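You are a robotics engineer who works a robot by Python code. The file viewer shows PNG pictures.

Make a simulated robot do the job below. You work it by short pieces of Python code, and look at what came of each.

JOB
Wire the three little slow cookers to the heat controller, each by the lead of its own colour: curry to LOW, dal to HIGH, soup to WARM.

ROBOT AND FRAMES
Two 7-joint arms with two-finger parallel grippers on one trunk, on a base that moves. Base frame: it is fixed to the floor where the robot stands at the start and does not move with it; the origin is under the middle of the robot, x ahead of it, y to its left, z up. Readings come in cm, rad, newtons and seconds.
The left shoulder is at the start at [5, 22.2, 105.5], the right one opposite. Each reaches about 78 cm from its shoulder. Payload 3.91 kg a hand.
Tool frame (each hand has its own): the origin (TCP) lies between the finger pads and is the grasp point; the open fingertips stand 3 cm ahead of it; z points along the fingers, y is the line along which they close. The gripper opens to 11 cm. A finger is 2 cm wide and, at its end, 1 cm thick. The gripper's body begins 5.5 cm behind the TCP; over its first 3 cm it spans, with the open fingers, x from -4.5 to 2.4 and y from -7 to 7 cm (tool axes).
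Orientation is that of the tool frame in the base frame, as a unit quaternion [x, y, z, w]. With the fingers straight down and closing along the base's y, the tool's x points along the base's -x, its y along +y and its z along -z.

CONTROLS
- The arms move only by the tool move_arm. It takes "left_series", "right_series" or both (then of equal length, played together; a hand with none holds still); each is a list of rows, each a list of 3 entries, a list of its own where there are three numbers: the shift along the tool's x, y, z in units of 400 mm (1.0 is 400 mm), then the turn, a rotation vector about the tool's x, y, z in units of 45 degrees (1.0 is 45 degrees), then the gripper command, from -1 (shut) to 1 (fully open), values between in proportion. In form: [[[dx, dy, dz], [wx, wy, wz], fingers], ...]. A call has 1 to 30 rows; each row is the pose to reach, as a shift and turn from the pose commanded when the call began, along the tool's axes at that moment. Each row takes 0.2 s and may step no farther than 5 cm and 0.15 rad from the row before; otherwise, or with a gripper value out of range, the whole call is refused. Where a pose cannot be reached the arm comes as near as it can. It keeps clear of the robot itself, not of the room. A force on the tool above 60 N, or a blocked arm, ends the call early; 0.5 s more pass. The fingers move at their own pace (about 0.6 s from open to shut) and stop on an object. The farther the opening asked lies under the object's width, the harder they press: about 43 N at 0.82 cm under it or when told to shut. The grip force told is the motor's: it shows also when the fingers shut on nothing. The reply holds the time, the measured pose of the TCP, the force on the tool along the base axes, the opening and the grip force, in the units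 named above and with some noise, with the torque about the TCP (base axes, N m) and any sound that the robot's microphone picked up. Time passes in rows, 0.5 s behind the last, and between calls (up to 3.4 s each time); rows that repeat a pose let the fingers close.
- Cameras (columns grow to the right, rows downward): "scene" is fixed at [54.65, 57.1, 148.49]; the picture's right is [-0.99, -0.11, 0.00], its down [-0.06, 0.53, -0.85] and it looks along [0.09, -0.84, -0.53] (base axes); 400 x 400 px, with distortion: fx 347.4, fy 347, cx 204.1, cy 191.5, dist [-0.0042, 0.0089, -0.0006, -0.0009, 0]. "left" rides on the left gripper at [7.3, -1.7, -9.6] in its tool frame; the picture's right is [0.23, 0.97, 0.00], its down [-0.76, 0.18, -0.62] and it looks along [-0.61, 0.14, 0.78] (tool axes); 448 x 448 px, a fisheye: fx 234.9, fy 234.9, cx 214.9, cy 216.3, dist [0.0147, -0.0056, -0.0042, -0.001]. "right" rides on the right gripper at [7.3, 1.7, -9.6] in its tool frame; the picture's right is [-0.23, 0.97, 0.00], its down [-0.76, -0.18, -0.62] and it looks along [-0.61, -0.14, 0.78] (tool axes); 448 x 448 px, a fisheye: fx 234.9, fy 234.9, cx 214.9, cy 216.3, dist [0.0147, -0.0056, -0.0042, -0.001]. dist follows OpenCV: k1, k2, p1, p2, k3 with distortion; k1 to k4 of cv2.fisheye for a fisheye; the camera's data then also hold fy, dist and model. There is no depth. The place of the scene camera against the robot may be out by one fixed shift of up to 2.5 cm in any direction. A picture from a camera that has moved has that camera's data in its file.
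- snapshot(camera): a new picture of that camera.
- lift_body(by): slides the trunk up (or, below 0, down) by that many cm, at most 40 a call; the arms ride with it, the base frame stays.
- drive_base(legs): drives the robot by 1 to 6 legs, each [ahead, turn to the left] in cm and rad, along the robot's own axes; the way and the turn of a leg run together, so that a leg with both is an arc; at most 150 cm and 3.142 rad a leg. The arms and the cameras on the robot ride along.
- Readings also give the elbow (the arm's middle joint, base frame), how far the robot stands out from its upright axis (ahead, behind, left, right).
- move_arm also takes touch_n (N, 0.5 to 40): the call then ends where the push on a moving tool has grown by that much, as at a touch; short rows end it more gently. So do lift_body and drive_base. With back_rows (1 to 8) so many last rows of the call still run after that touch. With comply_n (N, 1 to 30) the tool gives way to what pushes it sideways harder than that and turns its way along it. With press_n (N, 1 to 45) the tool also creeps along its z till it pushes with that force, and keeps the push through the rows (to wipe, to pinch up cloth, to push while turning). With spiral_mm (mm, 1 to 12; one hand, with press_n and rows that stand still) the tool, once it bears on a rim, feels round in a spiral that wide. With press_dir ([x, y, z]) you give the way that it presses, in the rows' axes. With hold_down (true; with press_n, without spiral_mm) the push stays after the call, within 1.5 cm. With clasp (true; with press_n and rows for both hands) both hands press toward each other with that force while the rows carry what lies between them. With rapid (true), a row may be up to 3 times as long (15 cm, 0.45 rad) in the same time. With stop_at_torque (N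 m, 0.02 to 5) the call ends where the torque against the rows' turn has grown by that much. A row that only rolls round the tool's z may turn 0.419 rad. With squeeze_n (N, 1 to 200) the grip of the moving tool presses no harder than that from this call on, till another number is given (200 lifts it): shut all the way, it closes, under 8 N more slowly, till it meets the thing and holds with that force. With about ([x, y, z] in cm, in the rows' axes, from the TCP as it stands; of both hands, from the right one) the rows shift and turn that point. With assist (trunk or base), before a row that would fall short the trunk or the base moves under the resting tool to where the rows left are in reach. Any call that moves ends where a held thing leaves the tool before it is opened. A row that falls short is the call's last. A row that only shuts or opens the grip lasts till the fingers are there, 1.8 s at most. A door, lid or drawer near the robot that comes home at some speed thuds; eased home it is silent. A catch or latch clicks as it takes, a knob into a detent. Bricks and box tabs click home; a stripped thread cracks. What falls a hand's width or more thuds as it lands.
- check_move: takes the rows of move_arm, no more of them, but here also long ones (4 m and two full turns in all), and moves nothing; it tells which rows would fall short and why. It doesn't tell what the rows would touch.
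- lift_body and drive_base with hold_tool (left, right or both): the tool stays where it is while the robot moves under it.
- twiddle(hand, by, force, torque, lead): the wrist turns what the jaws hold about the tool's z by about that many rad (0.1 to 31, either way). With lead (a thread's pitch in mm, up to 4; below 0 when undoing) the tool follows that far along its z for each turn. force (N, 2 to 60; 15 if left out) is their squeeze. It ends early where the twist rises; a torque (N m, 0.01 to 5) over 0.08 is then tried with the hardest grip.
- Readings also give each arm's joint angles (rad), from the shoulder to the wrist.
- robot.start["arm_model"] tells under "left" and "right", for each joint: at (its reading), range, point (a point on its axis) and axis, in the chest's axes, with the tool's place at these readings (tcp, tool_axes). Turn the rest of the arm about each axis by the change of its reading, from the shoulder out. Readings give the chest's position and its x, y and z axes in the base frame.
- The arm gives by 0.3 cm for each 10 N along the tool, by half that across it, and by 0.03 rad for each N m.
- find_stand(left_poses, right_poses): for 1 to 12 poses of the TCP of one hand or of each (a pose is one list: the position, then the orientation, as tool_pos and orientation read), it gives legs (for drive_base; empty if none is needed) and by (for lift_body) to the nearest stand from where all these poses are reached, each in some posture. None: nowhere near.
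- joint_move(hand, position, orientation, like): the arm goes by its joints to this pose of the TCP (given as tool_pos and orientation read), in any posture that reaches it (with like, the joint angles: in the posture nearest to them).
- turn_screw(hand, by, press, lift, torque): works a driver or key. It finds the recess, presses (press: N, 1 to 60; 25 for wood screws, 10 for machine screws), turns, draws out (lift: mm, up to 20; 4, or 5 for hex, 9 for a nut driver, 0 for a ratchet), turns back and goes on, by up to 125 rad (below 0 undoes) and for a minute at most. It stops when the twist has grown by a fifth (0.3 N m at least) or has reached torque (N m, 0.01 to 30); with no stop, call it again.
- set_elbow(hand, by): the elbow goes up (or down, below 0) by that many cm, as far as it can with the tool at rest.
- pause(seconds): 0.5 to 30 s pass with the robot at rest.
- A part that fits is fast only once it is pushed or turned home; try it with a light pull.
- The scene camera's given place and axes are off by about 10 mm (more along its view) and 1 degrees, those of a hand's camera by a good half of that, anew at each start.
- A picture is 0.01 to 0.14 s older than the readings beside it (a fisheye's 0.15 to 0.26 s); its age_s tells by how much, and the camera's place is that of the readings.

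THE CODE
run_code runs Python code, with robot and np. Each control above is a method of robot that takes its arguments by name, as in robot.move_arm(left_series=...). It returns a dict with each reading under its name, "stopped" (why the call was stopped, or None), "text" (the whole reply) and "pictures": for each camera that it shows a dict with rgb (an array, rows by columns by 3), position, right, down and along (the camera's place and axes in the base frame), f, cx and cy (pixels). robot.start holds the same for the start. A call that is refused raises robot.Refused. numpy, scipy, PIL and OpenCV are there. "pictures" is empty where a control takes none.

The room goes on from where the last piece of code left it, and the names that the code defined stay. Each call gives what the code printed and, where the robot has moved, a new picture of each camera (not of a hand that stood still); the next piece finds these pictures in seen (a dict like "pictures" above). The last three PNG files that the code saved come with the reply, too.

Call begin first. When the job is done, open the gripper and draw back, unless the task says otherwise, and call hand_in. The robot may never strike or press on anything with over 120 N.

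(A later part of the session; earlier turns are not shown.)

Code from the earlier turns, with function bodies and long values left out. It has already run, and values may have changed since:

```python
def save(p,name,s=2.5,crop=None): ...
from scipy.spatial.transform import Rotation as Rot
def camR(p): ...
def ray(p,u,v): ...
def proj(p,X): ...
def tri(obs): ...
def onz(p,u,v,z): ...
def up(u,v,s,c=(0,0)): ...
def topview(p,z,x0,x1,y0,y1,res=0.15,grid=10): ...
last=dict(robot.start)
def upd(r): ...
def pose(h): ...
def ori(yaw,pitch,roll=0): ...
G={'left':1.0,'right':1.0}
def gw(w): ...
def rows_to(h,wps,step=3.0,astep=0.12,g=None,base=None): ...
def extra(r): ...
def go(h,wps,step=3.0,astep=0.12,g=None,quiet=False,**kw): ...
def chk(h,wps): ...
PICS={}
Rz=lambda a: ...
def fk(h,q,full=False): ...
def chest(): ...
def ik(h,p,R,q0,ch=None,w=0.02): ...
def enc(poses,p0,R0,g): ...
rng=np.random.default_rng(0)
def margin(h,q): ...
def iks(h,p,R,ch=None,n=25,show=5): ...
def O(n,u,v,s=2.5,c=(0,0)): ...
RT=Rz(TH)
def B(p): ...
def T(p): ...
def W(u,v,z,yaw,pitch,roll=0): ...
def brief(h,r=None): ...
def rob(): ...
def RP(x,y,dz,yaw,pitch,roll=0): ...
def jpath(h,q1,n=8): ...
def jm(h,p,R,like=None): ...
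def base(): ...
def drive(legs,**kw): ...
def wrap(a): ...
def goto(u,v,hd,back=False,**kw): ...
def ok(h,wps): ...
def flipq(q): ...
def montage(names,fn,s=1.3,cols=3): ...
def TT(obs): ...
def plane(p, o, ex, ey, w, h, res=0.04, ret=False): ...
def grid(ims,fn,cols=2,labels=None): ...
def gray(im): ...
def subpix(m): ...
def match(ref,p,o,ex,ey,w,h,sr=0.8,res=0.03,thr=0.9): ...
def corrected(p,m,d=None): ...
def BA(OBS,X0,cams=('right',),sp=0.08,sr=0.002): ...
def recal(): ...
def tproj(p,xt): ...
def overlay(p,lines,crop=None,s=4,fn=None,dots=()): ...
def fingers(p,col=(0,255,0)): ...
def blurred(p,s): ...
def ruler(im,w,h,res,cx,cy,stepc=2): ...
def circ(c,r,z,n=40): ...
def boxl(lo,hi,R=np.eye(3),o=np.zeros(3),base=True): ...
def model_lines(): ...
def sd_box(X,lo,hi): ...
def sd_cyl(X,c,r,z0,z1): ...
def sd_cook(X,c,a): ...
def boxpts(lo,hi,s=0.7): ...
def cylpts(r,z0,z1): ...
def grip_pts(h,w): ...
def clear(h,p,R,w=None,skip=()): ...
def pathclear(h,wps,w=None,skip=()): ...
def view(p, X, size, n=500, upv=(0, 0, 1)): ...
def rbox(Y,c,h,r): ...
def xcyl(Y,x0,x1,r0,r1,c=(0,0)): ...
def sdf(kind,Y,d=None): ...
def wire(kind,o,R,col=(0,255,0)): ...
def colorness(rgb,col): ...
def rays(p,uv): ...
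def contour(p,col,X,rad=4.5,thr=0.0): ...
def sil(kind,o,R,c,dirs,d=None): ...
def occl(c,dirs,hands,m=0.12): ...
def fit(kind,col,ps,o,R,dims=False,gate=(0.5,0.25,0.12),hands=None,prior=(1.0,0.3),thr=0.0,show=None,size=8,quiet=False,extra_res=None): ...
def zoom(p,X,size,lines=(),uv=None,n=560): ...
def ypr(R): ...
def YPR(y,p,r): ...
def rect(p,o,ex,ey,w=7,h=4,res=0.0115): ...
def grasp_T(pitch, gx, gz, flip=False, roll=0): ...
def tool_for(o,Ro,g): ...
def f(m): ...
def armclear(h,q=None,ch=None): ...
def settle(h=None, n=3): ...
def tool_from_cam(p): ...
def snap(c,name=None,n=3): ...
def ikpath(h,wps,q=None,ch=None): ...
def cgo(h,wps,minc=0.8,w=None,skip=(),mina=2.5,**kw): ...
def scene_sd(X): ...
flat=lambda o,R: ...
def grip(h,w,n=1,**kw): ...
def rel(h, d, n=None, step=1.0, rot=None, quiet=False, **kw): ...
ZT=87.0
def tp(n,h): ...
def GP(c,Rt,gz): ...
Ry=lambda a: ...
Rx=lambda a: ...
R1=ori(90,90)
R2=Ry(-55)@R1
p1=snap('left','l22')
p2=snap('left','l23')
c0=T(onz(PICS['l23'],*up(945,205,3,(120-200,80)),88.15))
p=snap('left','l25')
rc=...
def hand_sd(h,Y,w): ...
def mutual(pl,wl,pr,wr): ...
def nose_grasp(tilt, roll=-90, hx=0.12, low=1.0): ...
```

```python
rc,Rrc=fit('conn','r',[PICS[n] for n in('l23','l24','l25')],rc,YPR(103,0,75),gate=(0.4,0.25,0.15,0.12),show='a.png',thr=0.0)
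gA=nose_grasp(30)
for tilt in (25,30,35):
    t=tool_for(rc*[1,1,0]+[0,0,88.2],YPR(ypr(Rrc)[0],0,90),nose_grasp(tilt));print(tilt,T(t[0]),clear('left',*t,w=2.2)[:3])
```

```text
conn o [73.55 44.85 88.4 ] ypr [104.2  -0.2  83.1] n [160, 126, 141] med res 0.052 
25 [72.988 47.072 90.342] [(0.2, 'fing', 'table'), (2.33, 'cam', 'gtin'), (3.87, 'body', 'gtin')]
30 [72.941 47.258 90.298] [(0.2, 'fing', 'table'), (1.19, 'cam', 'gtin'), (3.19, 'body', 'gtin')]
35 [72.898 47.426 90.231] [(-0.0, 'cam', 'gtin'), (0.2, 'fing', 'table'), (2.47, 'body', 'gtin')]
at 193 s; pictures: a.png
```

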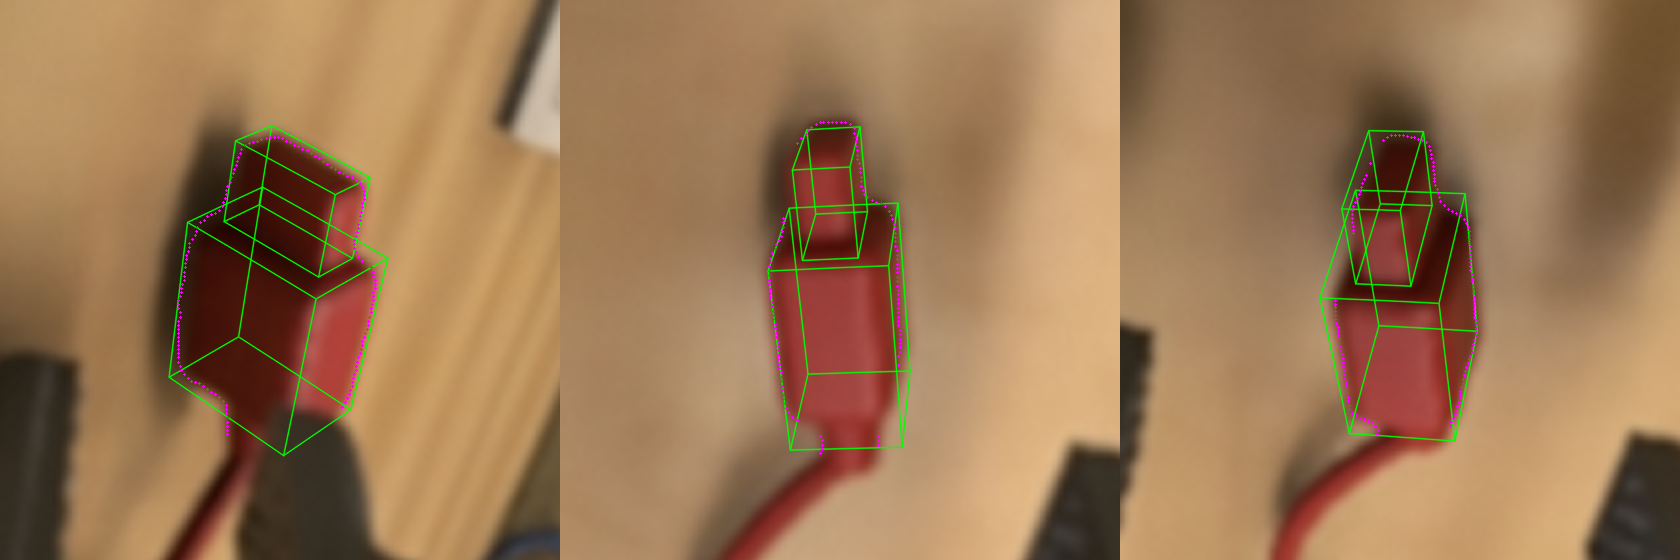

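```python
gA=nose_grasp(25);gB=grasp_T(85,1.4,2.3)
def up_frame(yawB):
    # nose up; hand B comes in along -z of the object, heading yawB
    x=np.array([0,0,1.]);z=-np.array([np.cos(np.radians(yawB)),np.sin(np.radians(yawB)),0]);return np.array([x,np.cross(z,x),z]).T
Ho=np.array([66,34,120.]);HR=up_frame(55)
tA=tool_for(Ho,HR,gA);tB=tool_for(Ho,HR,gB)
tpick=tool_for(rc*[1,1,0]+[0,0,88.25],YPR(104,0,90),gA)
def show_ik(h,wps,q=None):
    o=ikpath(h,wps,q);m=min(margin(h,x[0]).min() for x in o);print(h,'err %.2f'%max(x[1] for x in o),'min margin %.2f'%m,'arm',min(x[2] for x in o),'end',o[-1][0].round(2));return o
o=show_ik('left',[tpick,W(72,44,104,90,100),W(66,38,114,30,60),tA])
tB0=(tB[0]-tB[1][:,2]*7,tB[1])
o=show_ik('right',[tB0,tB])
def two(wl,wr,n=None,step=10,astep=0.45):
    L=rows_to('left',wl,step,astep);R_=rows_to('right',wr,step,astep);n=max(len(L),len(R_))
    L+=[L[-1]]*(n-len(L));R_+=[R_[-1]]*(n-len(R_))
    return dict(left_series=enc(L,*pose('left'),G['left']),right_series=enc(R_,*pose('right'),G['right']))
G0=dict(G);G['left']=gw(0.75);G['right']=gw(3.5)
print(robot.check_move(**two([W(72,44,104,90,100),W(66,38,114,30,60),tA],[tB0]*9+[tB]))['text']);G.update(G0)
```

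```text
left err 0.00 min margin 0.18 arm (10.2, 'gtin') end [ 1.61  1.19 -1.33  2.31  1.08 -0.81 -2.39]
right err 0.00 min margin 0.20 arm (9.8, 'rods') end [ 1.11  0.41 -1.32  1.98 -0.19 -0.53 -1.83]
every row is in reach
at 193 s; pictures: scene
```

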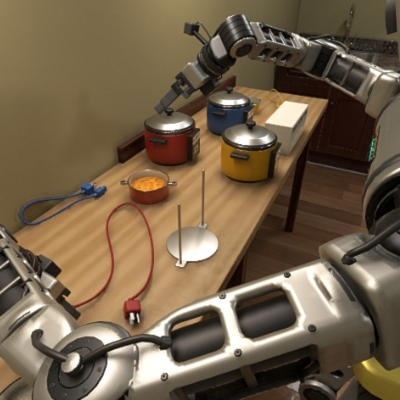

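```python
gA=nose_grasp(25,hx=0.2)
tpick=tool_for(rc*[1,1,0]+[0,0,88.25],YPR(104,0,90),gA)
cgo('left',[(tpick[0]+[0,0,3],tpick[1])],g=gw(2.2))
cgo('left',[tpick],minc=0.1,step=0.4,touch_n=3);p1=snap('left','l26')
grip('left',0);brief('left');p2=snap('left','l27')
grid([overlay(q,fingers(q),(140,100,290,250),4) for q in(p1,p2)],'a.png')
```

```text
left T [73.06 47.29 93.28] yaw 104.5 pitch 114.9 ytilt -0.5 F [ 0.1 -1.1  0.5] Tq [-0.02 -0.02  0.02] w 2.18 0.2 q [ 1.11  0.81 -1.22  1.22  1.66 -1.23 -1.04] elb [ 44.  63. 114.] stop None
clear [(0.25, 'fing', 'table'), (2.38, 'cam', 'gtin'), (3.8, 'body', 'gtin')]
left T [72.95 47.05 90.36] yaw 103.7 pitch 114.7 ytilt -0.1 F [-0.  -0.8 -0.1] Tq [ 0.   -0.01  0.  ] w 2.18 0.1 q [ 1.06  0.78 -1.23  1.17  1.64 -1.18 -1.09] elb [ 44.  63. 113.] stop None
left T [72.94 47.07 90.33] yaw 103.7 pitch 114.7 ytilt -0.1 F [0.6 0.6 0.7] Tq [0.02 0.03 0.01] w 0.67 43.8 q [ 1.06  0.78 -1.23  1.17  1.64 -1.18 -1.09] elb [ 44.  63. 113.] stop None
at 196 s; pictures: scene, left, a.png
```

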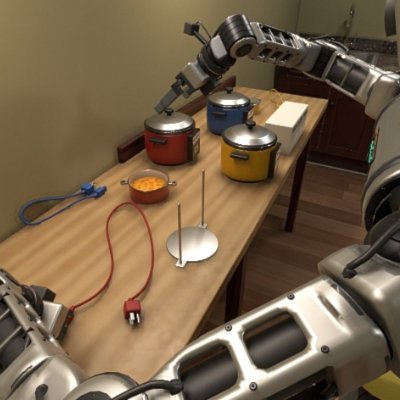

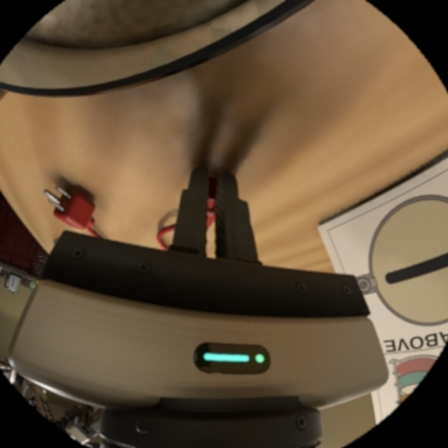

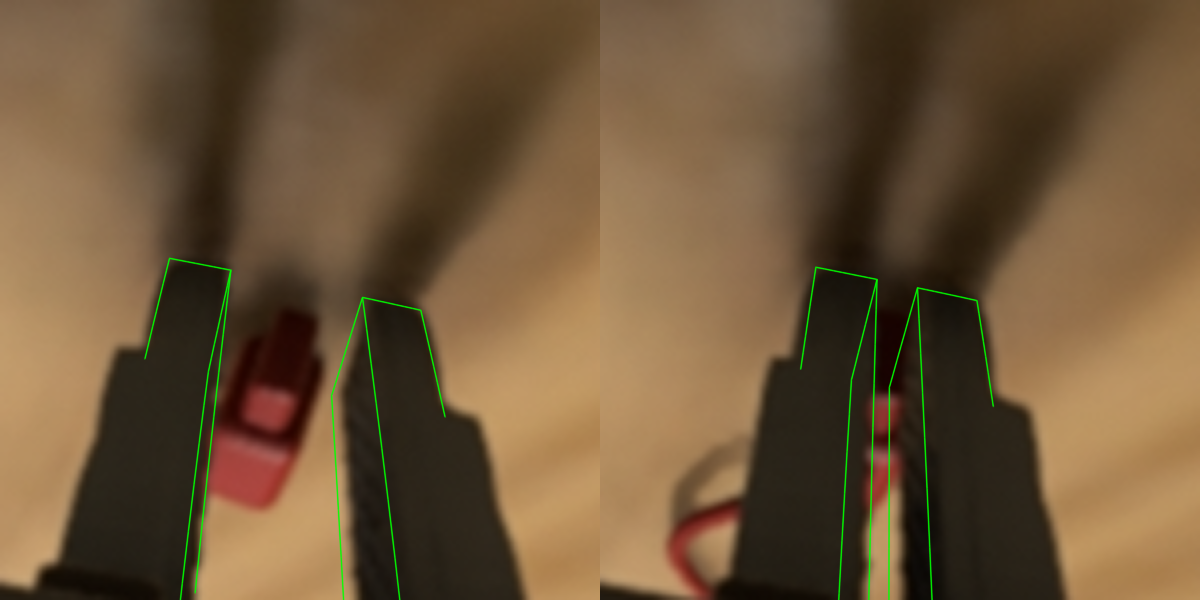

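```python
tA=tool_for(Ho,HR,gA)
cgo('left',[(tpick[0]+[0,0,6],tpick[1]),W(72,43,104,90,100)],minc=0.1,step=1.5,astep=0.08);s1=snap('scene')
cgo('left',[W(66,38,114,30,60),tA],step=1.5,astep=0.08);s2=snap('scene')
grid([overlay(q,[],(0,100,300,400),2) for q in(s1,s2)],'a.png')
```

```text
clear [(1.4, 'fing', 'table'), (3.58, 'cam', 'gtin'), (4.51, 'body', 'gtin')]
  >> stopped in row 8 (left hand): the held thing left the tool; the commanded pose is now the measured one
left T [72.74 46.46 97.8 ] yaw 101.4 pitch 112.5 ytilt 0.8 F [ 0.7 -0.2  0.6] Tq [-0.03  0.01 -0.03] w 0.0 33.5 q [ 1.19  0.83 -1.23  1.31  1.63 -1.32 -0.98] elb [ 44.  64. 116.] stop stopped in row 8 (left hand): the held thing left the tool; the commanded pose is now the measured one
left T [ 64.62  34.97 122.23] yaw -34.7 pitch 25.0 ytilt 0.1 F [ 1.2 -0.3  0.1] Tq [-0.01  0.05  0.01] w 0.0 33.3 q [ 1.65  1.19 -1.38  2.31  1.08 -0.81 -2.37] elb [ 37.  70. 125.] stop None
at 206 s; pictures: scene, left, a.png
```

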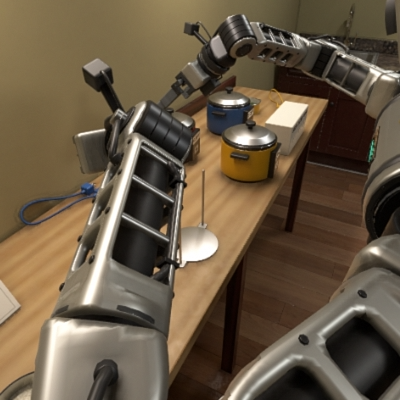

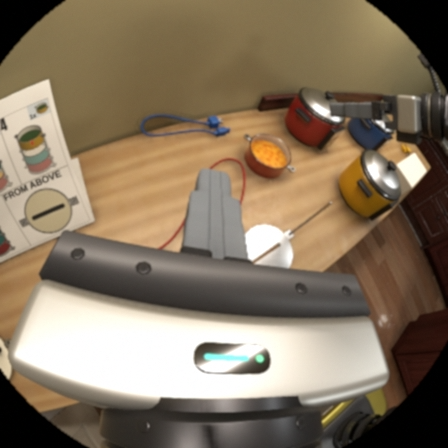

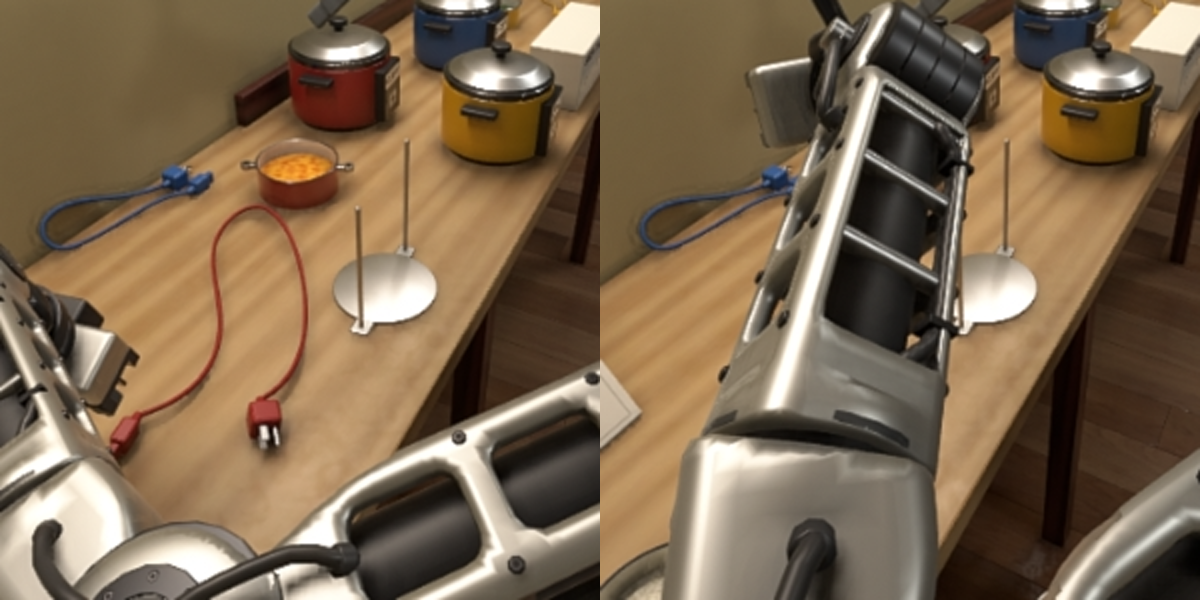

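```python
_go=go
def go(h,wps,**kw):
    r=_go(h,wps,**kw)
    if r['stopped'] and 'as much as was asked' not in r['stopped']: raise RuntimeError(r['stopped'])
    return r
cgo('left',[W(68,38,112,20,60),W(73,43,97,70,75)],g=gw(6));p=snap('left','l28')
cgo('left',[W(74,44,95,100,92)]);p=snap('left','l29')
def guess(p,col,X,z,rad=5):
    uv=contour(p,col,X,rad=rad);return uv
rc,Rrc=fit('conn','r',[PICS[n] for n in('l28','l29')],rc,Rrc,gate=(1.2,0.7,0.4,0.25,0.12),show='a.png',thr=0.0,prior=(2,0.5))
def rear_grasp(pitch,cx=-1.65,low=1.0,roll=-90):
    # from the cord's side; the tip's front corner at x=cx, its rear corner 'low' under the axis
    R=ori(0,pitch);corner=np.array([cx,0,-low+2*np.cos(np.radians(pitch))]);p=corner-R@np.array([1,0,3]);Q=Rx(roll);return Q@p,Q@R
for pitch,cx in[(55,-1.85),(50,-1.75),(45,-1.65),(40,-1.7),(35,-1.7)]:
    g=rear_grasp(pitch,cx);print(pitch,cx,mutual(g,1.6,grasp_T(85,1.3,2.3),3.2)[:3],mutual(g,1.6,grasp_T(85,1.3,2.3),2.3)[:1])
    for yw in (104,80,60):
        t=tool_for(np.array([73.5,45,88.15]),YPR(yw,0,90),g);q,e=ik('left',*t,np.array(last['left_joint angles']));print('   ',yw,q.round(2),'%.2f'%e,armclear('left',q))
```

```text
left T [72.62 43.12 97.07] yaw 69.7 pitch 74.9 ytilt -0.1 F [-0.7  0.1  0.2] Tq [ 0.   -0.04 -0.01] w 6.0 0.0 q [ 1.37  0.58 -1.52  1.37  1.18 -1.6  -1.12] elb [ 50.  58. 118.] stop None
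left T [73.85 44.01 95.07] yaw 100.2 pitch 92.0 ytilt -0.1 F [-0.3 -0.2 -0.1] Tq [0. 0. 0.] w 6.0 0.0 q [ 1.28  0.61 -1.38  1.19  1.37 -1.48 -0.83] elb [ 49.  59. 116.] stop None
conn o [74.09 45.16 88.19] ypr [104.4   2.1  80.5] n [152, 159] med res 0.020 
55 -1.85 [(0.33, 'fing', 'fing'), (1.61, 'body', 'body'), (3.54, 'body', 'motor')] [(0.18, 'fing', 'fing')]
    104 [ 1.28  0.03 -1.68  0.53  1.09 -1.7  -0.76] 0.00 (10.2, 'rods')
    80 [ 1.3   0.28 -1.74  1.12  0.98 -1.65 -0.81] 0.00 (7.4, 'rods')
    60 [ 1.26  0.45 -1.7   1.43  0.8  -1.6  -0.99] 0.00 (6.3, 'rods')
50 -1.75 [(0.3, 'fing', 'fing'), (1.98, 'body', 'body'), (3.42, 'body', 'motor')] [(0.1, 'fing', 'fing')]
    104 [ 1.26 -0.1  -1.72  0.3   1.05 -1.69 -0.85] 0.00 (8.1, 'rods')
    80 [ 1.3   0.24 -1.79  1.08  0.95 -1.69 -0.79] 0.00 (6.2, 'rods')
    60 [ 1.31  0.41 -1.82  1.42  0.79 -1.6  -0.91] 0.00 (4.9, 'rods')
45 -1.65 [(0.28, 'fing', 'fing'), (2.4, 'body', 'body'), (3.3, 'body', 'motor')] [(0.03, 'fing', 'fing')]
    104 [ 1.22 -0.2  -1.69  0.14  0.94 -1.69 -0.91] 0.66 (6.0, 'rods')
    80 [ 1.29  0.19 -1.83  1.03  0.92 -1.72 -0.78] 0.00 (5.2, 'rods')
    60 [ 1.31  0.37 -1.87  1.41  0.74 -1.64 -0.86] 0.00 (3.7, 'rods')
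40 -1.7 [(0.4, 'fing', 'fing'), (2.99, 'body', 'body'), (3.29, 'body', 'motor')] [(0.0, 'fing', 'fing')]
    104 [ 1.2  -0.21 -1.71  0.14  0.89 -1.73 -0.89] 1.58 (5.0, 'rods')
    80 [ 1.28  0.13 -1.87  0.97  0.89 -1.76 -0.77] 0.00 (4.2, 'rods')
    60 [ 1.25  0.35 -1.83  1.39  0.63 -1.72 -0.87] 0.00 (2.4, 'rods')
35 -1.7 [(0.39, 'fing', 'fing'), (3.27, 'body', 'motor'), (3.53, 'body', 'body')] [(0.06, 'fing', 'fing')]
    104 [ 1.19 -0.23 -1.77  0.14  0.88 -1.77 -0.88] 2.49 (4.1, 'rods')
    80 [ 1.26  0.08 -1.92  0.9   0.86 -1.78 -0.76] 0.00 (3.3, 'rods')
    60 [ 1.24  0.31 -1.87  1.36  0.58 -1.76 -0.84] 0.00 (1.4, 'rods')
at 212 s; pictures: scene, left, a.png
```

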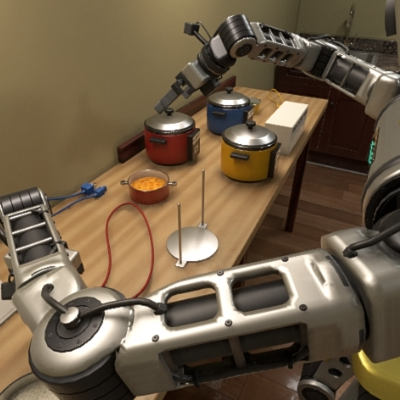

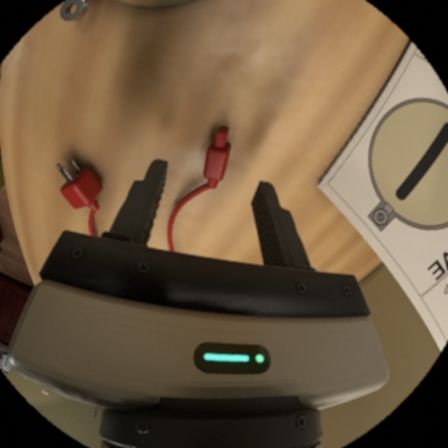

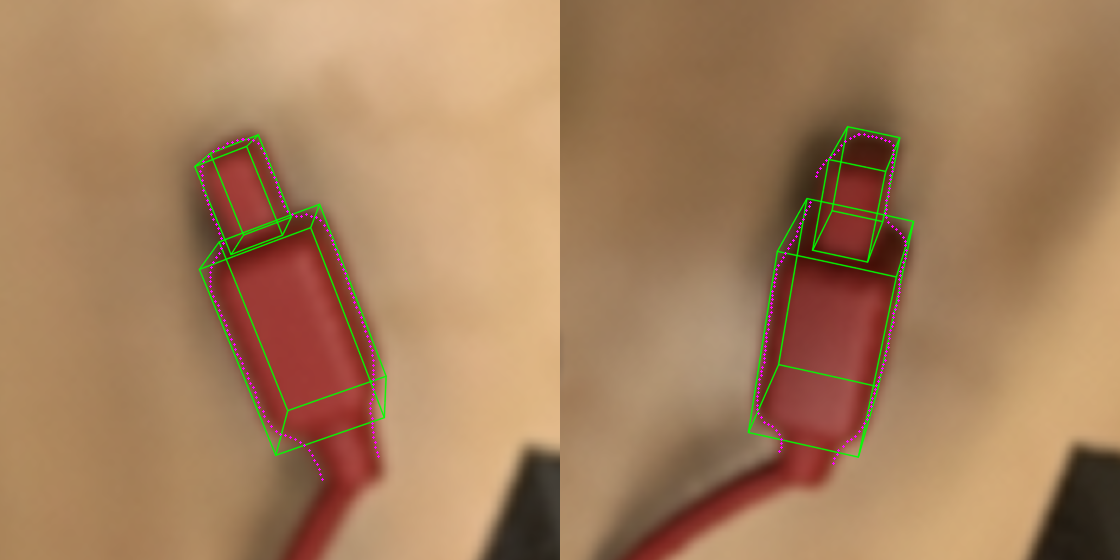

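```python
cgo('left',[W(70,43,101,100,80)])
drive([[5,0]])
gA=rear_grasp(50,-1.75);gB=grasp_T(83,1.05,2.3)
print(mutual(gA,1.6,gB,3.2)[:3],mutual(gA,1.6,gB,2.3)[:1])
rc[2]=88.15;Rrc=YPR(104.4,0,90);tpick=tool_for(rc,Rrc,gA)
for nm,Ho,HR in [('flat20',[66,35,110],YPR(20,0,0)),('flat40',[66,35,110],YPR(40,0,0)),('roll45',[66,35,112],YPR(40,0,45)),('roll45b',[68,35,114],YPR(20,0,45)),('up',[68,34,130],up_frame(60))]:
    Ho=np.array(Ho,float);tA=tool_for(Ho,HR,gA);tB=tool_for(Ho,HR,gB);print(nm)
    o=show_ik('left',[tpick,(tpick[0]+[0,0,12],tpick[1]),tA]);o=show_ik('right',[(tB[0]-tB[1][:,2]*6,tB[1]),tB])
```

```text
left T [ 70.34  43.22 100.96] yaw 100.2 pitch 79.9 ytilt 0.3 F [-0.  -0.4  0.1] Tq [ 0.02  0.02 -0.02] w 6.0 0.1 q [ 1.4   0.62 -1.42  1.42  1.32 -1.74 -0.62] elb [ 49.  58. 119.] stop None
stop None
robot u,v,hd [24.2 20.3] 0.1 chest [ 23.8  20.8 123.3] out [57.5, 29.3, 44.6, 49.6] [-47.5, 0.7]
[(0.46, 'fing', 'fing'), (1.94, 'body', 'body'), (3.4, 'body', 'motor')] [(0.15, 'fing', 'fing')]
flat20
left err 1.94 min margin 0.00 arm (11.4, 'rods') end [ 0.55  1.29 -1.23  2.51 -0.89 -0.71  0.26]
right err 0.00 min margin 0.21 arm (17.1, 'rods') end [ 1.65 -0.18 -1.39  1.28  1.49 -1.69 -2.04]
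flat40
left err 1.57 min margin 0.00 arm (11.4, 'rods') end [ 0.59  0.89 -1.37  2.51 -0.81 -1.33 -0.11]
right err 0.00 min margin 0.25 arm (17.1, 'rods') end [ 1.65 -0.14 -1.4   1.3   1.52 -1.66 -2.4 ]
roll45
left err 2.09 min margin 0.00 arm (11.4, 'rods') end [ 1.41  0.67 -1.38  2.51  0.57 -1.89 -0.56]
right err 0.00 min margin 0.33 arm (11.1, 'rods') end [ 1.39  0.09 -1.16  1.27  1.92 -1.43 -2.64]
roll45b
left err 1.80 min margin 0.00 arm (11.4, 'rods') end [ 1.56  1.07 -1.41  2.51  0.8  -1.23 -0.93]
right err 0.00 min margin 0.54 arm (12.7, 'rods') end [ 1.41  0.18 -1.16  1.46  1.75 -1.24 -2.23]
up
left err 0.51 min margin 0.00 arm (8.0, 'rods') end [ 1.99  0.87 -2.49  2.33 -1.16 -1.53 -0.68]
right err 0.00 min margin 0.18 arm (12.3, 'dal') end [ 1.34  0.42 -1.23  2.06  0.2  -0.57 -1.97]
at 214 s; pictures: scene, right, left
```

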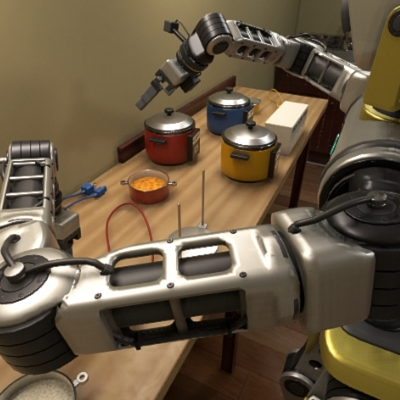

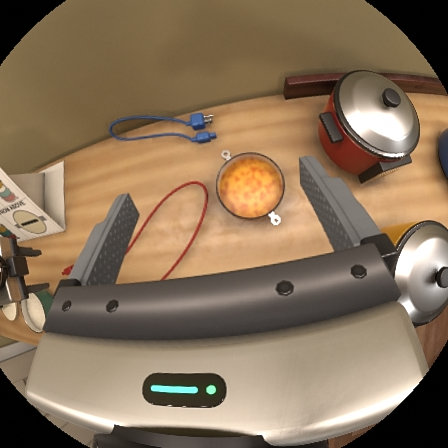

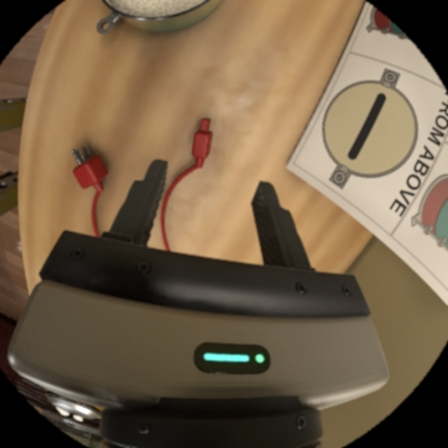

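```python
def search_pass(hA,hB,gA,gB,qA,qB,us,vs,zs,yaws,pitches,rolls,N=150):
    res=[]
    for i in range(N):
        Ho=np.array([rng.uniform(*us),rng.uniform(*vs),rng.uniform(*zs)]).round();a=np.round([rng.uniform(*yaws),rng.uniform(*pitches),rng.uniform(*rolls)]);HR=YPR(*a)
        q1,e1=ik(hA,*tool_for(Ho,HR,gA),qA,w=0.05);q2,e2=ik(hB,*tool_for(Ho,HR,gB),qB,w=0.05)
        if e1+e2>0.1: continue
        m=min(margin(hA,q1).min(),margin(hB,q2).min(),abs(q1[5]),abs(q2[5]),(min(armclear(hA,q1)[0],armclear(hB,q2)[0])-3)/10)
        res.append((round(m,2),Ho,a,q1.round(2),q2.round(2)))
    res.sort(key=lambda t:-t[0])
    for r in res[:6]: print(*r)
    return res
res=search_pass('left','right',gA,gB,np.array([1.4,0.8,-1.4,2.0,0.5,-1.2,-0.9]),np.array([1.4,0.2,-1.2,1.5,1.3,-1.3,-2.0]),(66,80),(28,36),(102,116),(-20,40),(-20,10),(0,70))
o=show_ik('left',[W(74,42,97,104,55),tpick])
```

```text
0.57 [ 80.  32. 114.] [-10.   8.  54.] [ 1.35  0.86 -1.08  1.82  1.47 -1.13 -2.12] [ 1.29  0.17 -0.98  1.27  1.49 -1.12 -1.92]
0.54 [ 80.  28. 113.] [ 0. -0. 63.] [ 1.54  0.74 -1.38  1.97  1.04 -1.13 -1.65] [ 1.13  0.28 -0.84  1.32  1.65 -1.09 -2.34]
0.51 [ 77.  29. 114.] [10.  9. 62.] [ 1.57  0.7  -1.3   2.    1.15 -1.37 -1.45] [ 1.19  0.2  -0.81  1.19  1.78 -1.32 -2.36]
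0.48 [ 77.  35. 106.] [-17.   7.  40.] [ 0.92  1.03 -0.9   1.84  1.74 -0.87 -2.52] [ 1.28  0.08 -1.16  1.31  1.25 -1.16 -1.64]
0.47 [ 77.  31. 115.] [ 3. 10. 46.] [ 1.44  0.92 -1.2   2.04  1.29 -1.05 -1.58] [ 1.38  0.12 -0.96  1.15  1.64 -1.39 -2.13]
0.46 [ 73.  30. 107.] [-16.   3.  20.] [ 0.69  1.06 -0.86  2.01  1.92 -0.51 -2.54] [ 1.43  0.09 -1.26  1.41  1.31 -1.49 -1.57]
left err 0.00 min margin 0.07 arm (11.4, 'rods') end [ 1.27  0.17 -1.71  0.88  1.09 -1.83 -0.56]
at 214 s; pictures: none, as the robot has not moved
```

```python
cgo('left',[W(74.5,43,96,104,70),(tpick[0]+[0,0,2.5],tpick[1])],g=gw(2.8),step=2);p=snap('left','l30')
rc,Rrc=fit('conn','r',[PICS[n] for n in('l28','l29','l30')],rc,Rrc,gate=(0.4,0.25,0.12),show='a.png',thr=0.02,extra_res=flat)
rc,Rrc=fit('conn','r',[PICS['l30']],rc,Rrc,gate=(0.4,0.25,0.12),thr=0.02,extra_res=lambda o,R:np.r_[flat(o,R),np.full(20,(o[2]-88.15)/0.02)])
```

```text
left T [75.5  40.84 92.65] yaw 104.4 pitch 49.8 ytilt -0.2 F [-1.  -0.8 -0.1] Tq [ 0.01 -0.02 -0.01] w 2.8 0.0 q [ 1.3   0.2  -1.68  0.94  1.09 -1.9  -0.55] elb [ 57.  47. 115.] stop None
conn o [74.02 45.26 88.72] ypr [104.2   0.   90. ] n [143, 135, 175] med res 0.032 
conn o [74.03 45.51 88.15] ypr [105.1   0.   90. ] n [173] med res 0.021
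at 216 s; pictures: scene, left, a.png
```

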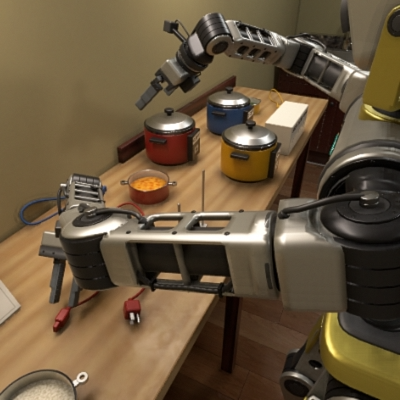

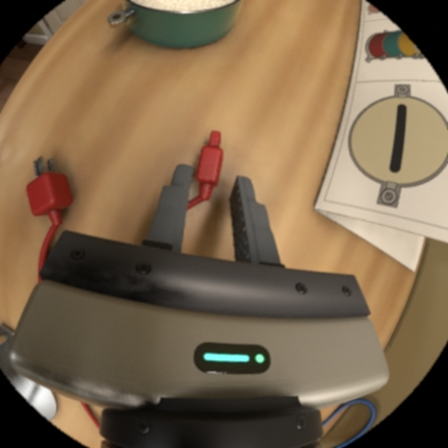

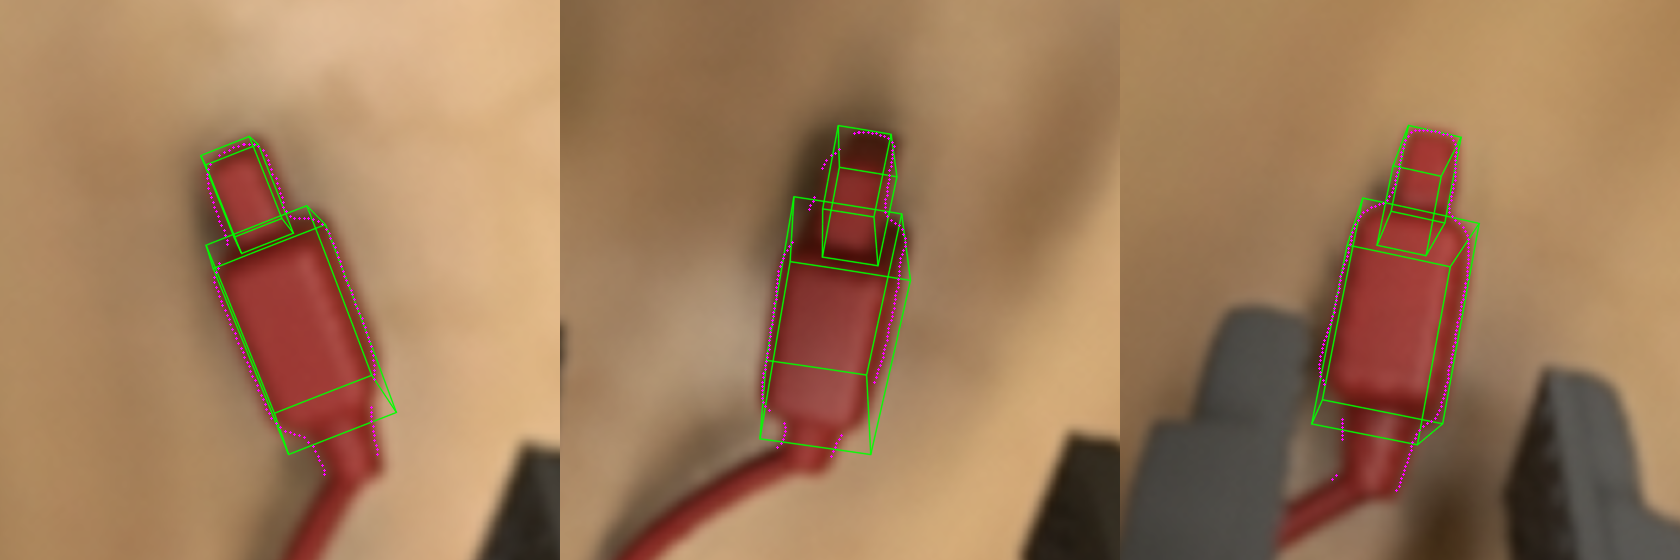

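```python
rc=np.array([74.05,45.4,88.15]);Rrc=YPR(104.7,0,90);gA=rear_grasp(50,-1.72,low=0.95);tpick=tool_for(rc,Rrc,gA)
cgo('left',[tpick],minc=0.1,step=0.4,touch_n=3);p1=snap('left','l31')
grip('left',0);brief('left');p2=snap('left','l32')
rel('left',[0,0,3],step=0.6);settle(n=2);brief('left');p3=snap('left','l33')
grid([overlay(q,[],(140,90,290,240),3) for q in(p1,p2,p3)],'a.png',3)
```

```text
clear [(0.2, 'fing', 'table'), (4.46, 'motor', 'table'), (5.53, 'body', 'card')]
left T [74.85 41.22 90.12] yaw 104.3 pitch 50.3 ytilt 0.3 F [ 0.  -0.1  0.4] Tq [-0.02 -0.01 -0.02] w 2.8 0.0 q [ 1.26  0.2  -1.68  0.93  1.06 -1.85 -0.54] elb [ 57.  47. 114.] stop None
left T [74.85 41.21 90.11] yaw 104.3 pitch 50.3 ytilt 0.3 F [ 1.6  0.4 -0.8] Tq [ 0.03 -0.02  0.  ] w 1.58 43.2 q [ 1.26  0.2  -1.68  0.93  1.06 -1.85 -0.54] elb [ 57.  47. 114.] stop None
left T [75.03 41.03 93.16] yaw 104.5 pitch 50.2 ytilt 0.3 F [-0.2  1.5  0.2] Tq [-0.02  0.03 -0.02] w 1.58 43.3 q [ 1.31  0.23 -1.68  1.    1.1  -1.9  -0.52] elb [ 57.  48. 116.] stop None
left T [75.02 41.01 93.14] yaw 104.4 pitch 50.3 ytilt 0.2 F [ 0.5 -0.1 -0.2] Tq [-0.02 -0.01  0.  ] w 1.58 42.5 q [ 1.31  0.23 -1.68  1.    1.1  -1.9  -0.52] elb [ 57.  48. 116.] stop None
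at 221 s; pictures: scene, left, a.png
```

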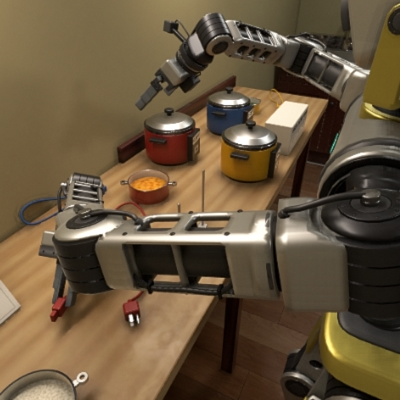

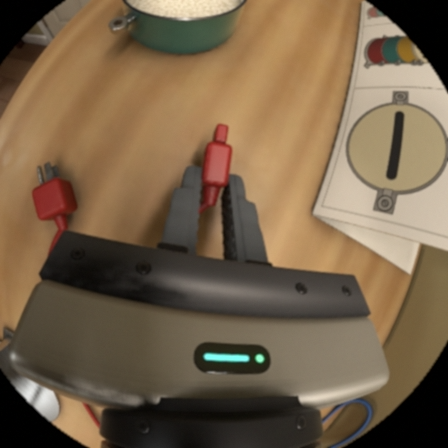

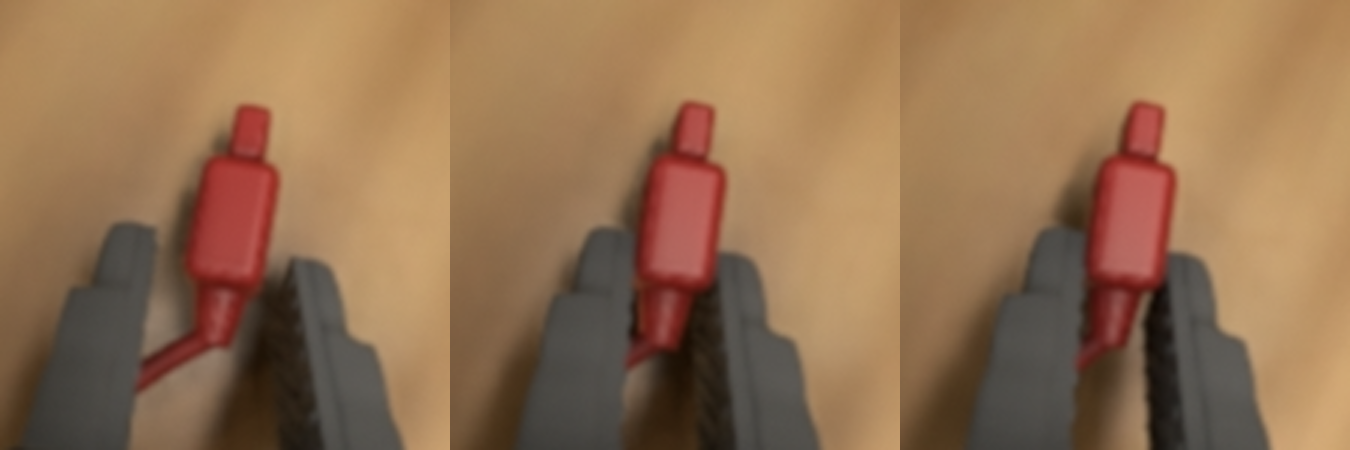

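```python
Ho=np.array([77,32,112.]);HR=YPR(-5,0,50);tA=tool_for(Ho,HR,gA)
cgo('left',[W(74,40,101,80,60),W(72,37,108,30,60),tA],step=1.5,astep=0.08);settle(n=1);p4=snap('left','l34');s=snap('scene');pr=snap('right','r29')
grid([overlay(p4,[],(140,90,290,240),4),overlay(s,[],(0,100,300,400),2)],'a.png')
```

```text
left T [ 72.86  33.76 113.53] yaw -4.9 pitch 49.9 ytilt 40.0 F [-0.2  0.  -0.5] Tq [-0.   -0.04  0.02] w 1.59 43.2 q [ 1.55  1.06 -1.5   2.11  1.21 -0.74 -1.75] elb [ 46.  68. 124.] stop None
at 228 s; pictures: scene, left, a.png
```

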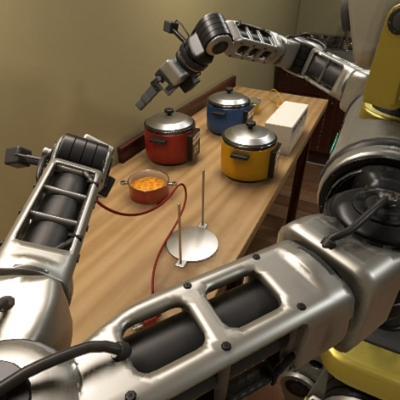

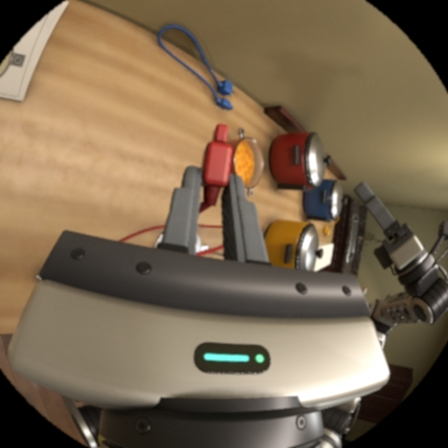

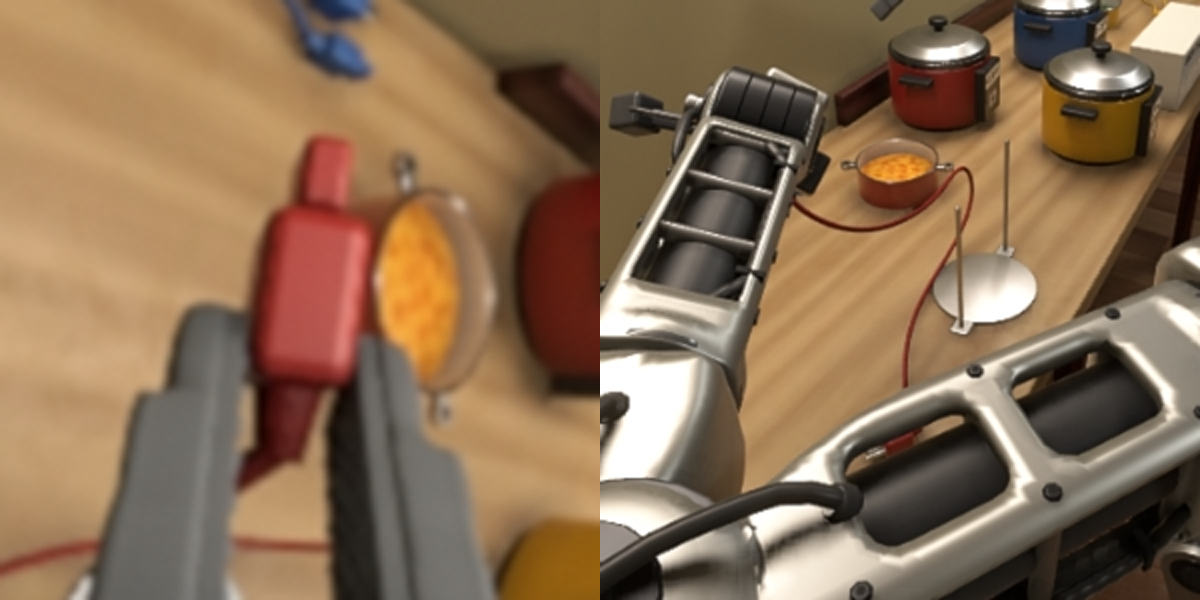

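```python
cgo('right',[W(62,4,120,45,35)]);p=snap('right','r30');save(p,'a.png')
```

```text
right T [ 62.02   4.07 120.09] yaw 44.9 pitch 35.0 ytilt 0.0 F [-0.5 -0.6  0.7] Tq [ 0.02  0.01 -0.01] w 10.99 0.2 q [ 1.52  1.41 -1.17  2.44  1.54 -0.88 -2.78] elb [ 36. -31. 124.] stop None
at 230 s; pictures: scene, right, a.png
```

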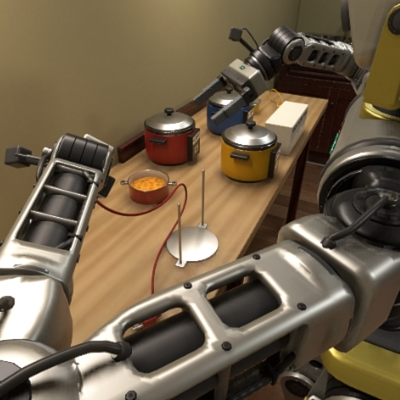

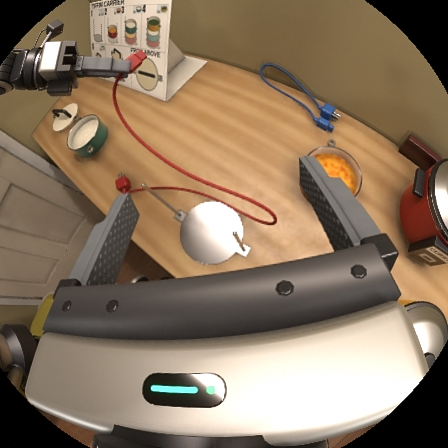

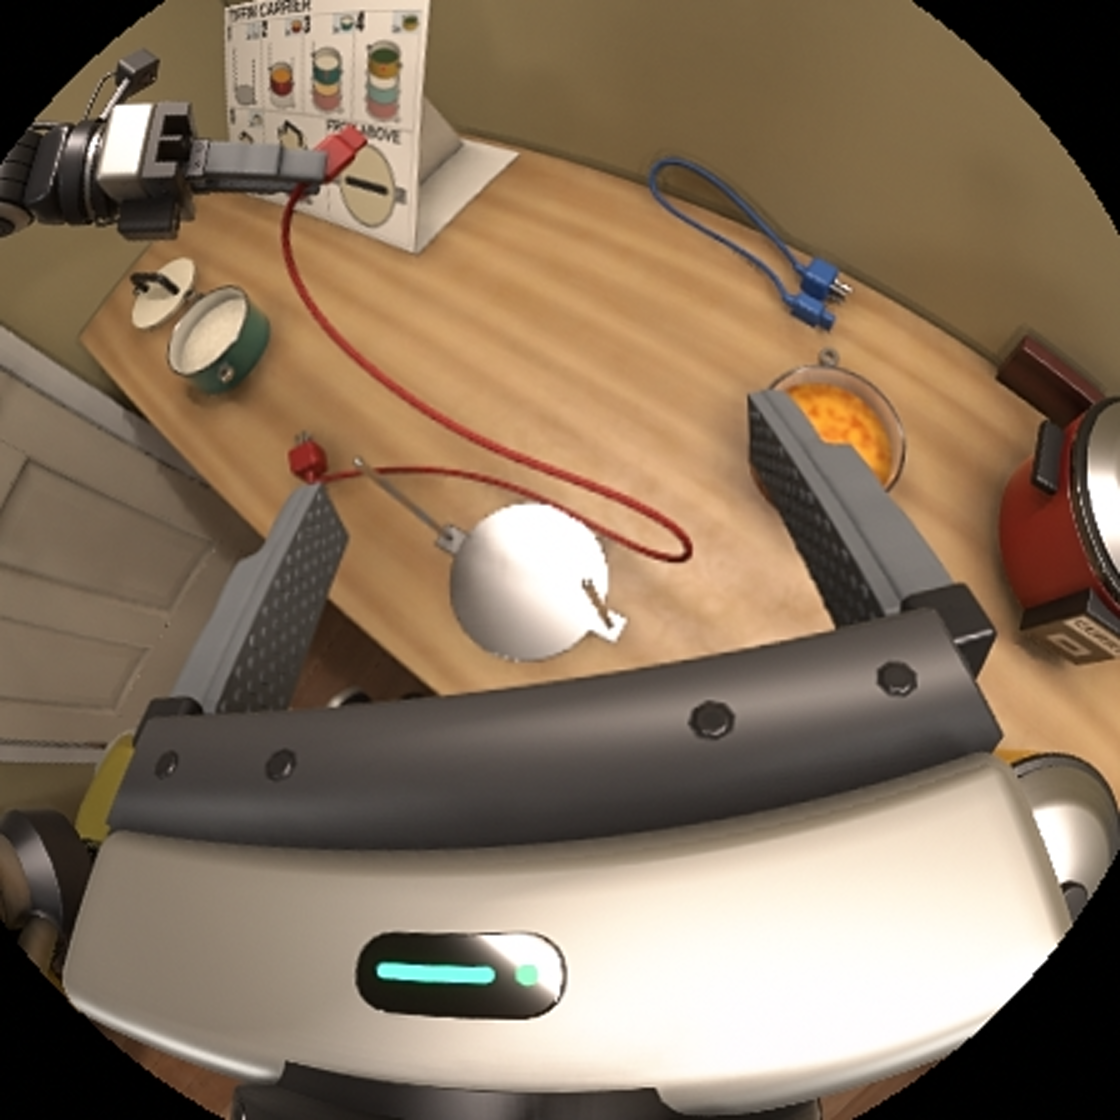

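```python
def obj_in_hand(h,g,tool=None):
    p,R=tool or pose(h);Ro=RT.T@R@g[1].T;return T(p)-Ro@g[0],Ro
def grasp_of(o,Ro,tool): return Ro.T@(T(tool[0])-o),Ro.T@RT.T@tool[1]
o,Ro=obj_in_hand('left',gA);print(o,ypr(Ro))
tB=tool_for(o,Ro,gB);pre=(tB[0]-tB[1][:,2]*7,tB[1])
print(min(mutual(pose('left'),1.6,t,11)[0] for t in rows_to('right',[pre],3,0.3)))
cgo('right',[pre],g=gw(5));settle(n=1);pr=snap('right','r31');pl=snap('left','l35');save(pr,'b.png',2)
o2,R2=fit('conn','r',[pr],o,Ro,gate=(0.6,0.3,0.15,0.12),show='a.png',prior=(0.5,0.1))
```

```text
[ 77.163  32.119 111.953] [-4.7  0.2 50. ]
(3.3, 'body', 'fing')
right T [ 74.47  24.84 117.7 ] yaw -4.6 pitch 83.1 ytilt -50.0 F [ 0.8  0.4 -0.2] Tq [ 0.01 -0.02 -0.02] w 5.0 0.0 q [ 1.48  0.46 -1.25  1.57  1.71 -1.   -1.95] elb [ 57. -13. 122.] stop None
conn o [ 77.25  31.7  112.38] ypr [-3.5 -1.2 52.1] n [128] med res 0.026
at 233 s; pictures: scene, right, b.png, a.png
```

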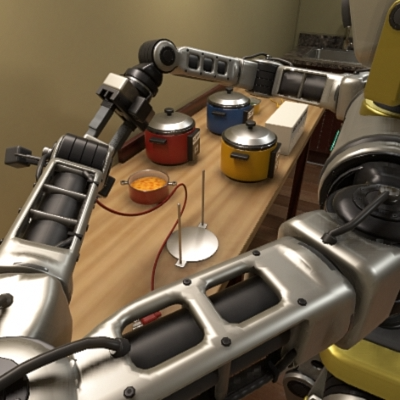

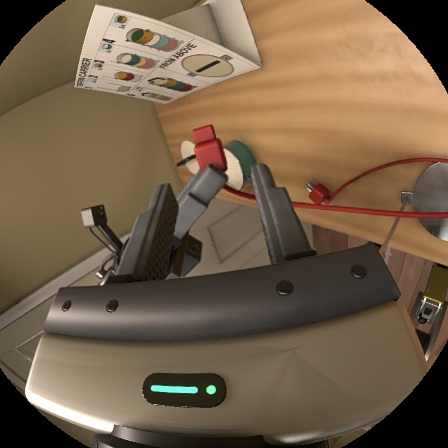

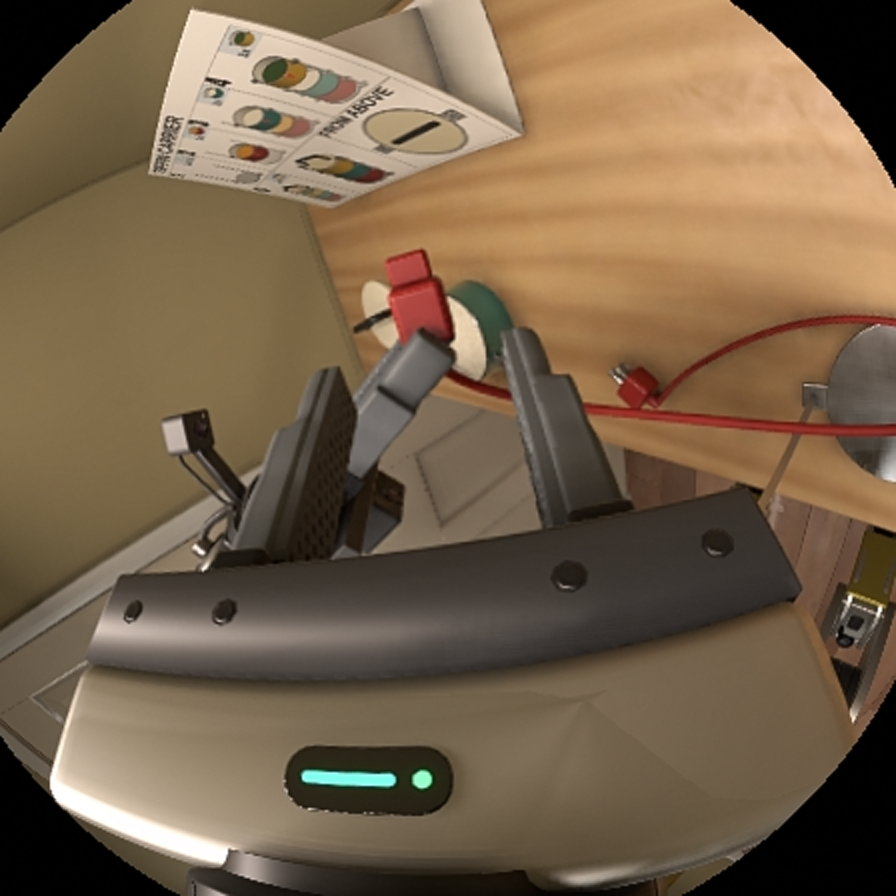

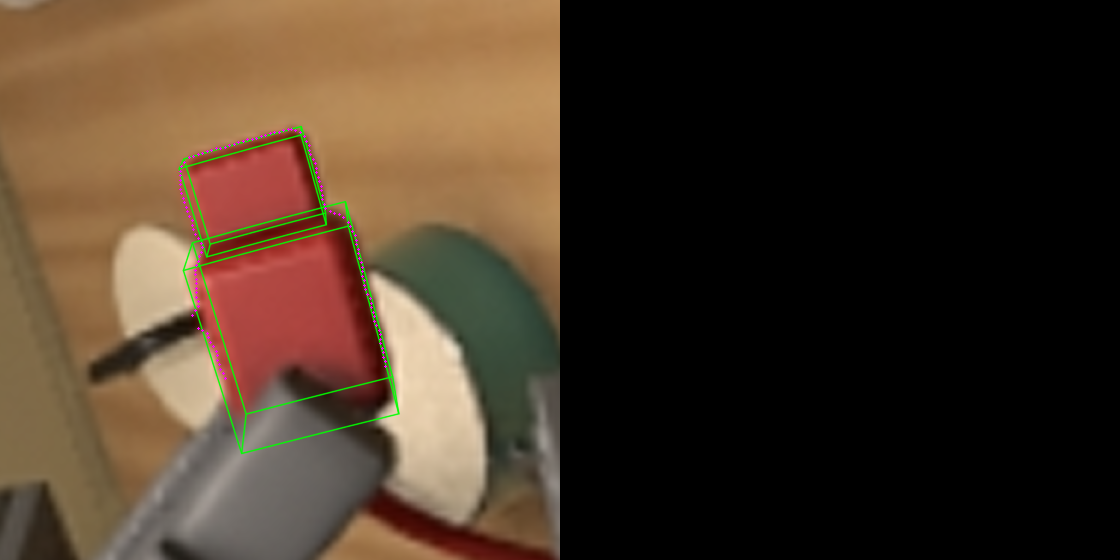

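```python
def sync(p):
    h=p['cam'];last[h+'_tool_pos']=p['tool'][0].tolist();last[h+'_orientation']=Rot.from_matrix(p['tool'][1]).as_quat().tolist()
o2,R2=fit('conn','r',[pr,pl],o,Ro,gate=(0.4,0.2,0.12),prior=(0.3,0.03),thr=0.02)
print('in A',grasp_of(o2,R2,pl['tool'])[0],gA[0])
sync(pr);tB=tool_for(o2,R2,gB)
cgo('right',[(tB[0]-tB[1][:,2]*2.5,tB[1])],g=gw(3.4),step=1);pr=snap('right','r32');pl=snap('left','l36')
o2,R2=fit('conn','r',[pr,pl],o2,R2,gate=(0.4,0.2,0.12),prior=(0.3,0.03),thr=0.02,show='a.png')
print('in B',grasp_of(o2,R2,pr['tool'])[0],gB[0])
```

```text
conn o [ 77.2   32.12 112.12] ypr [-2.4 -0.1 45.7] n [128, 155] med res 0.031 
in A [-4.577  1.915  0.02 ] [-4.414  1.991  0.   ]
right T [ 75.18  28.78 115.39] yaw -2.6 pitch 82.8 ytilt -45.6 F [-0.2  0.7 -0.9] Tq [ 0.    0.   -0.02] w 3.38 0.1 q [ 1.49  0.31 -1.3   1.44  1.66 -1.02 -1.97] elb [ 58.  -9. 122.] stop None
conn o [ 77.14  32.11 112.15] ypr [-2.3 -0.2 43.9] n [159, 176] med res 0.024 
in B [-1.745 -0.121  4.748] [-1.33   0.     2.283]
at 235 s; pictures: scene, right, a.png
```

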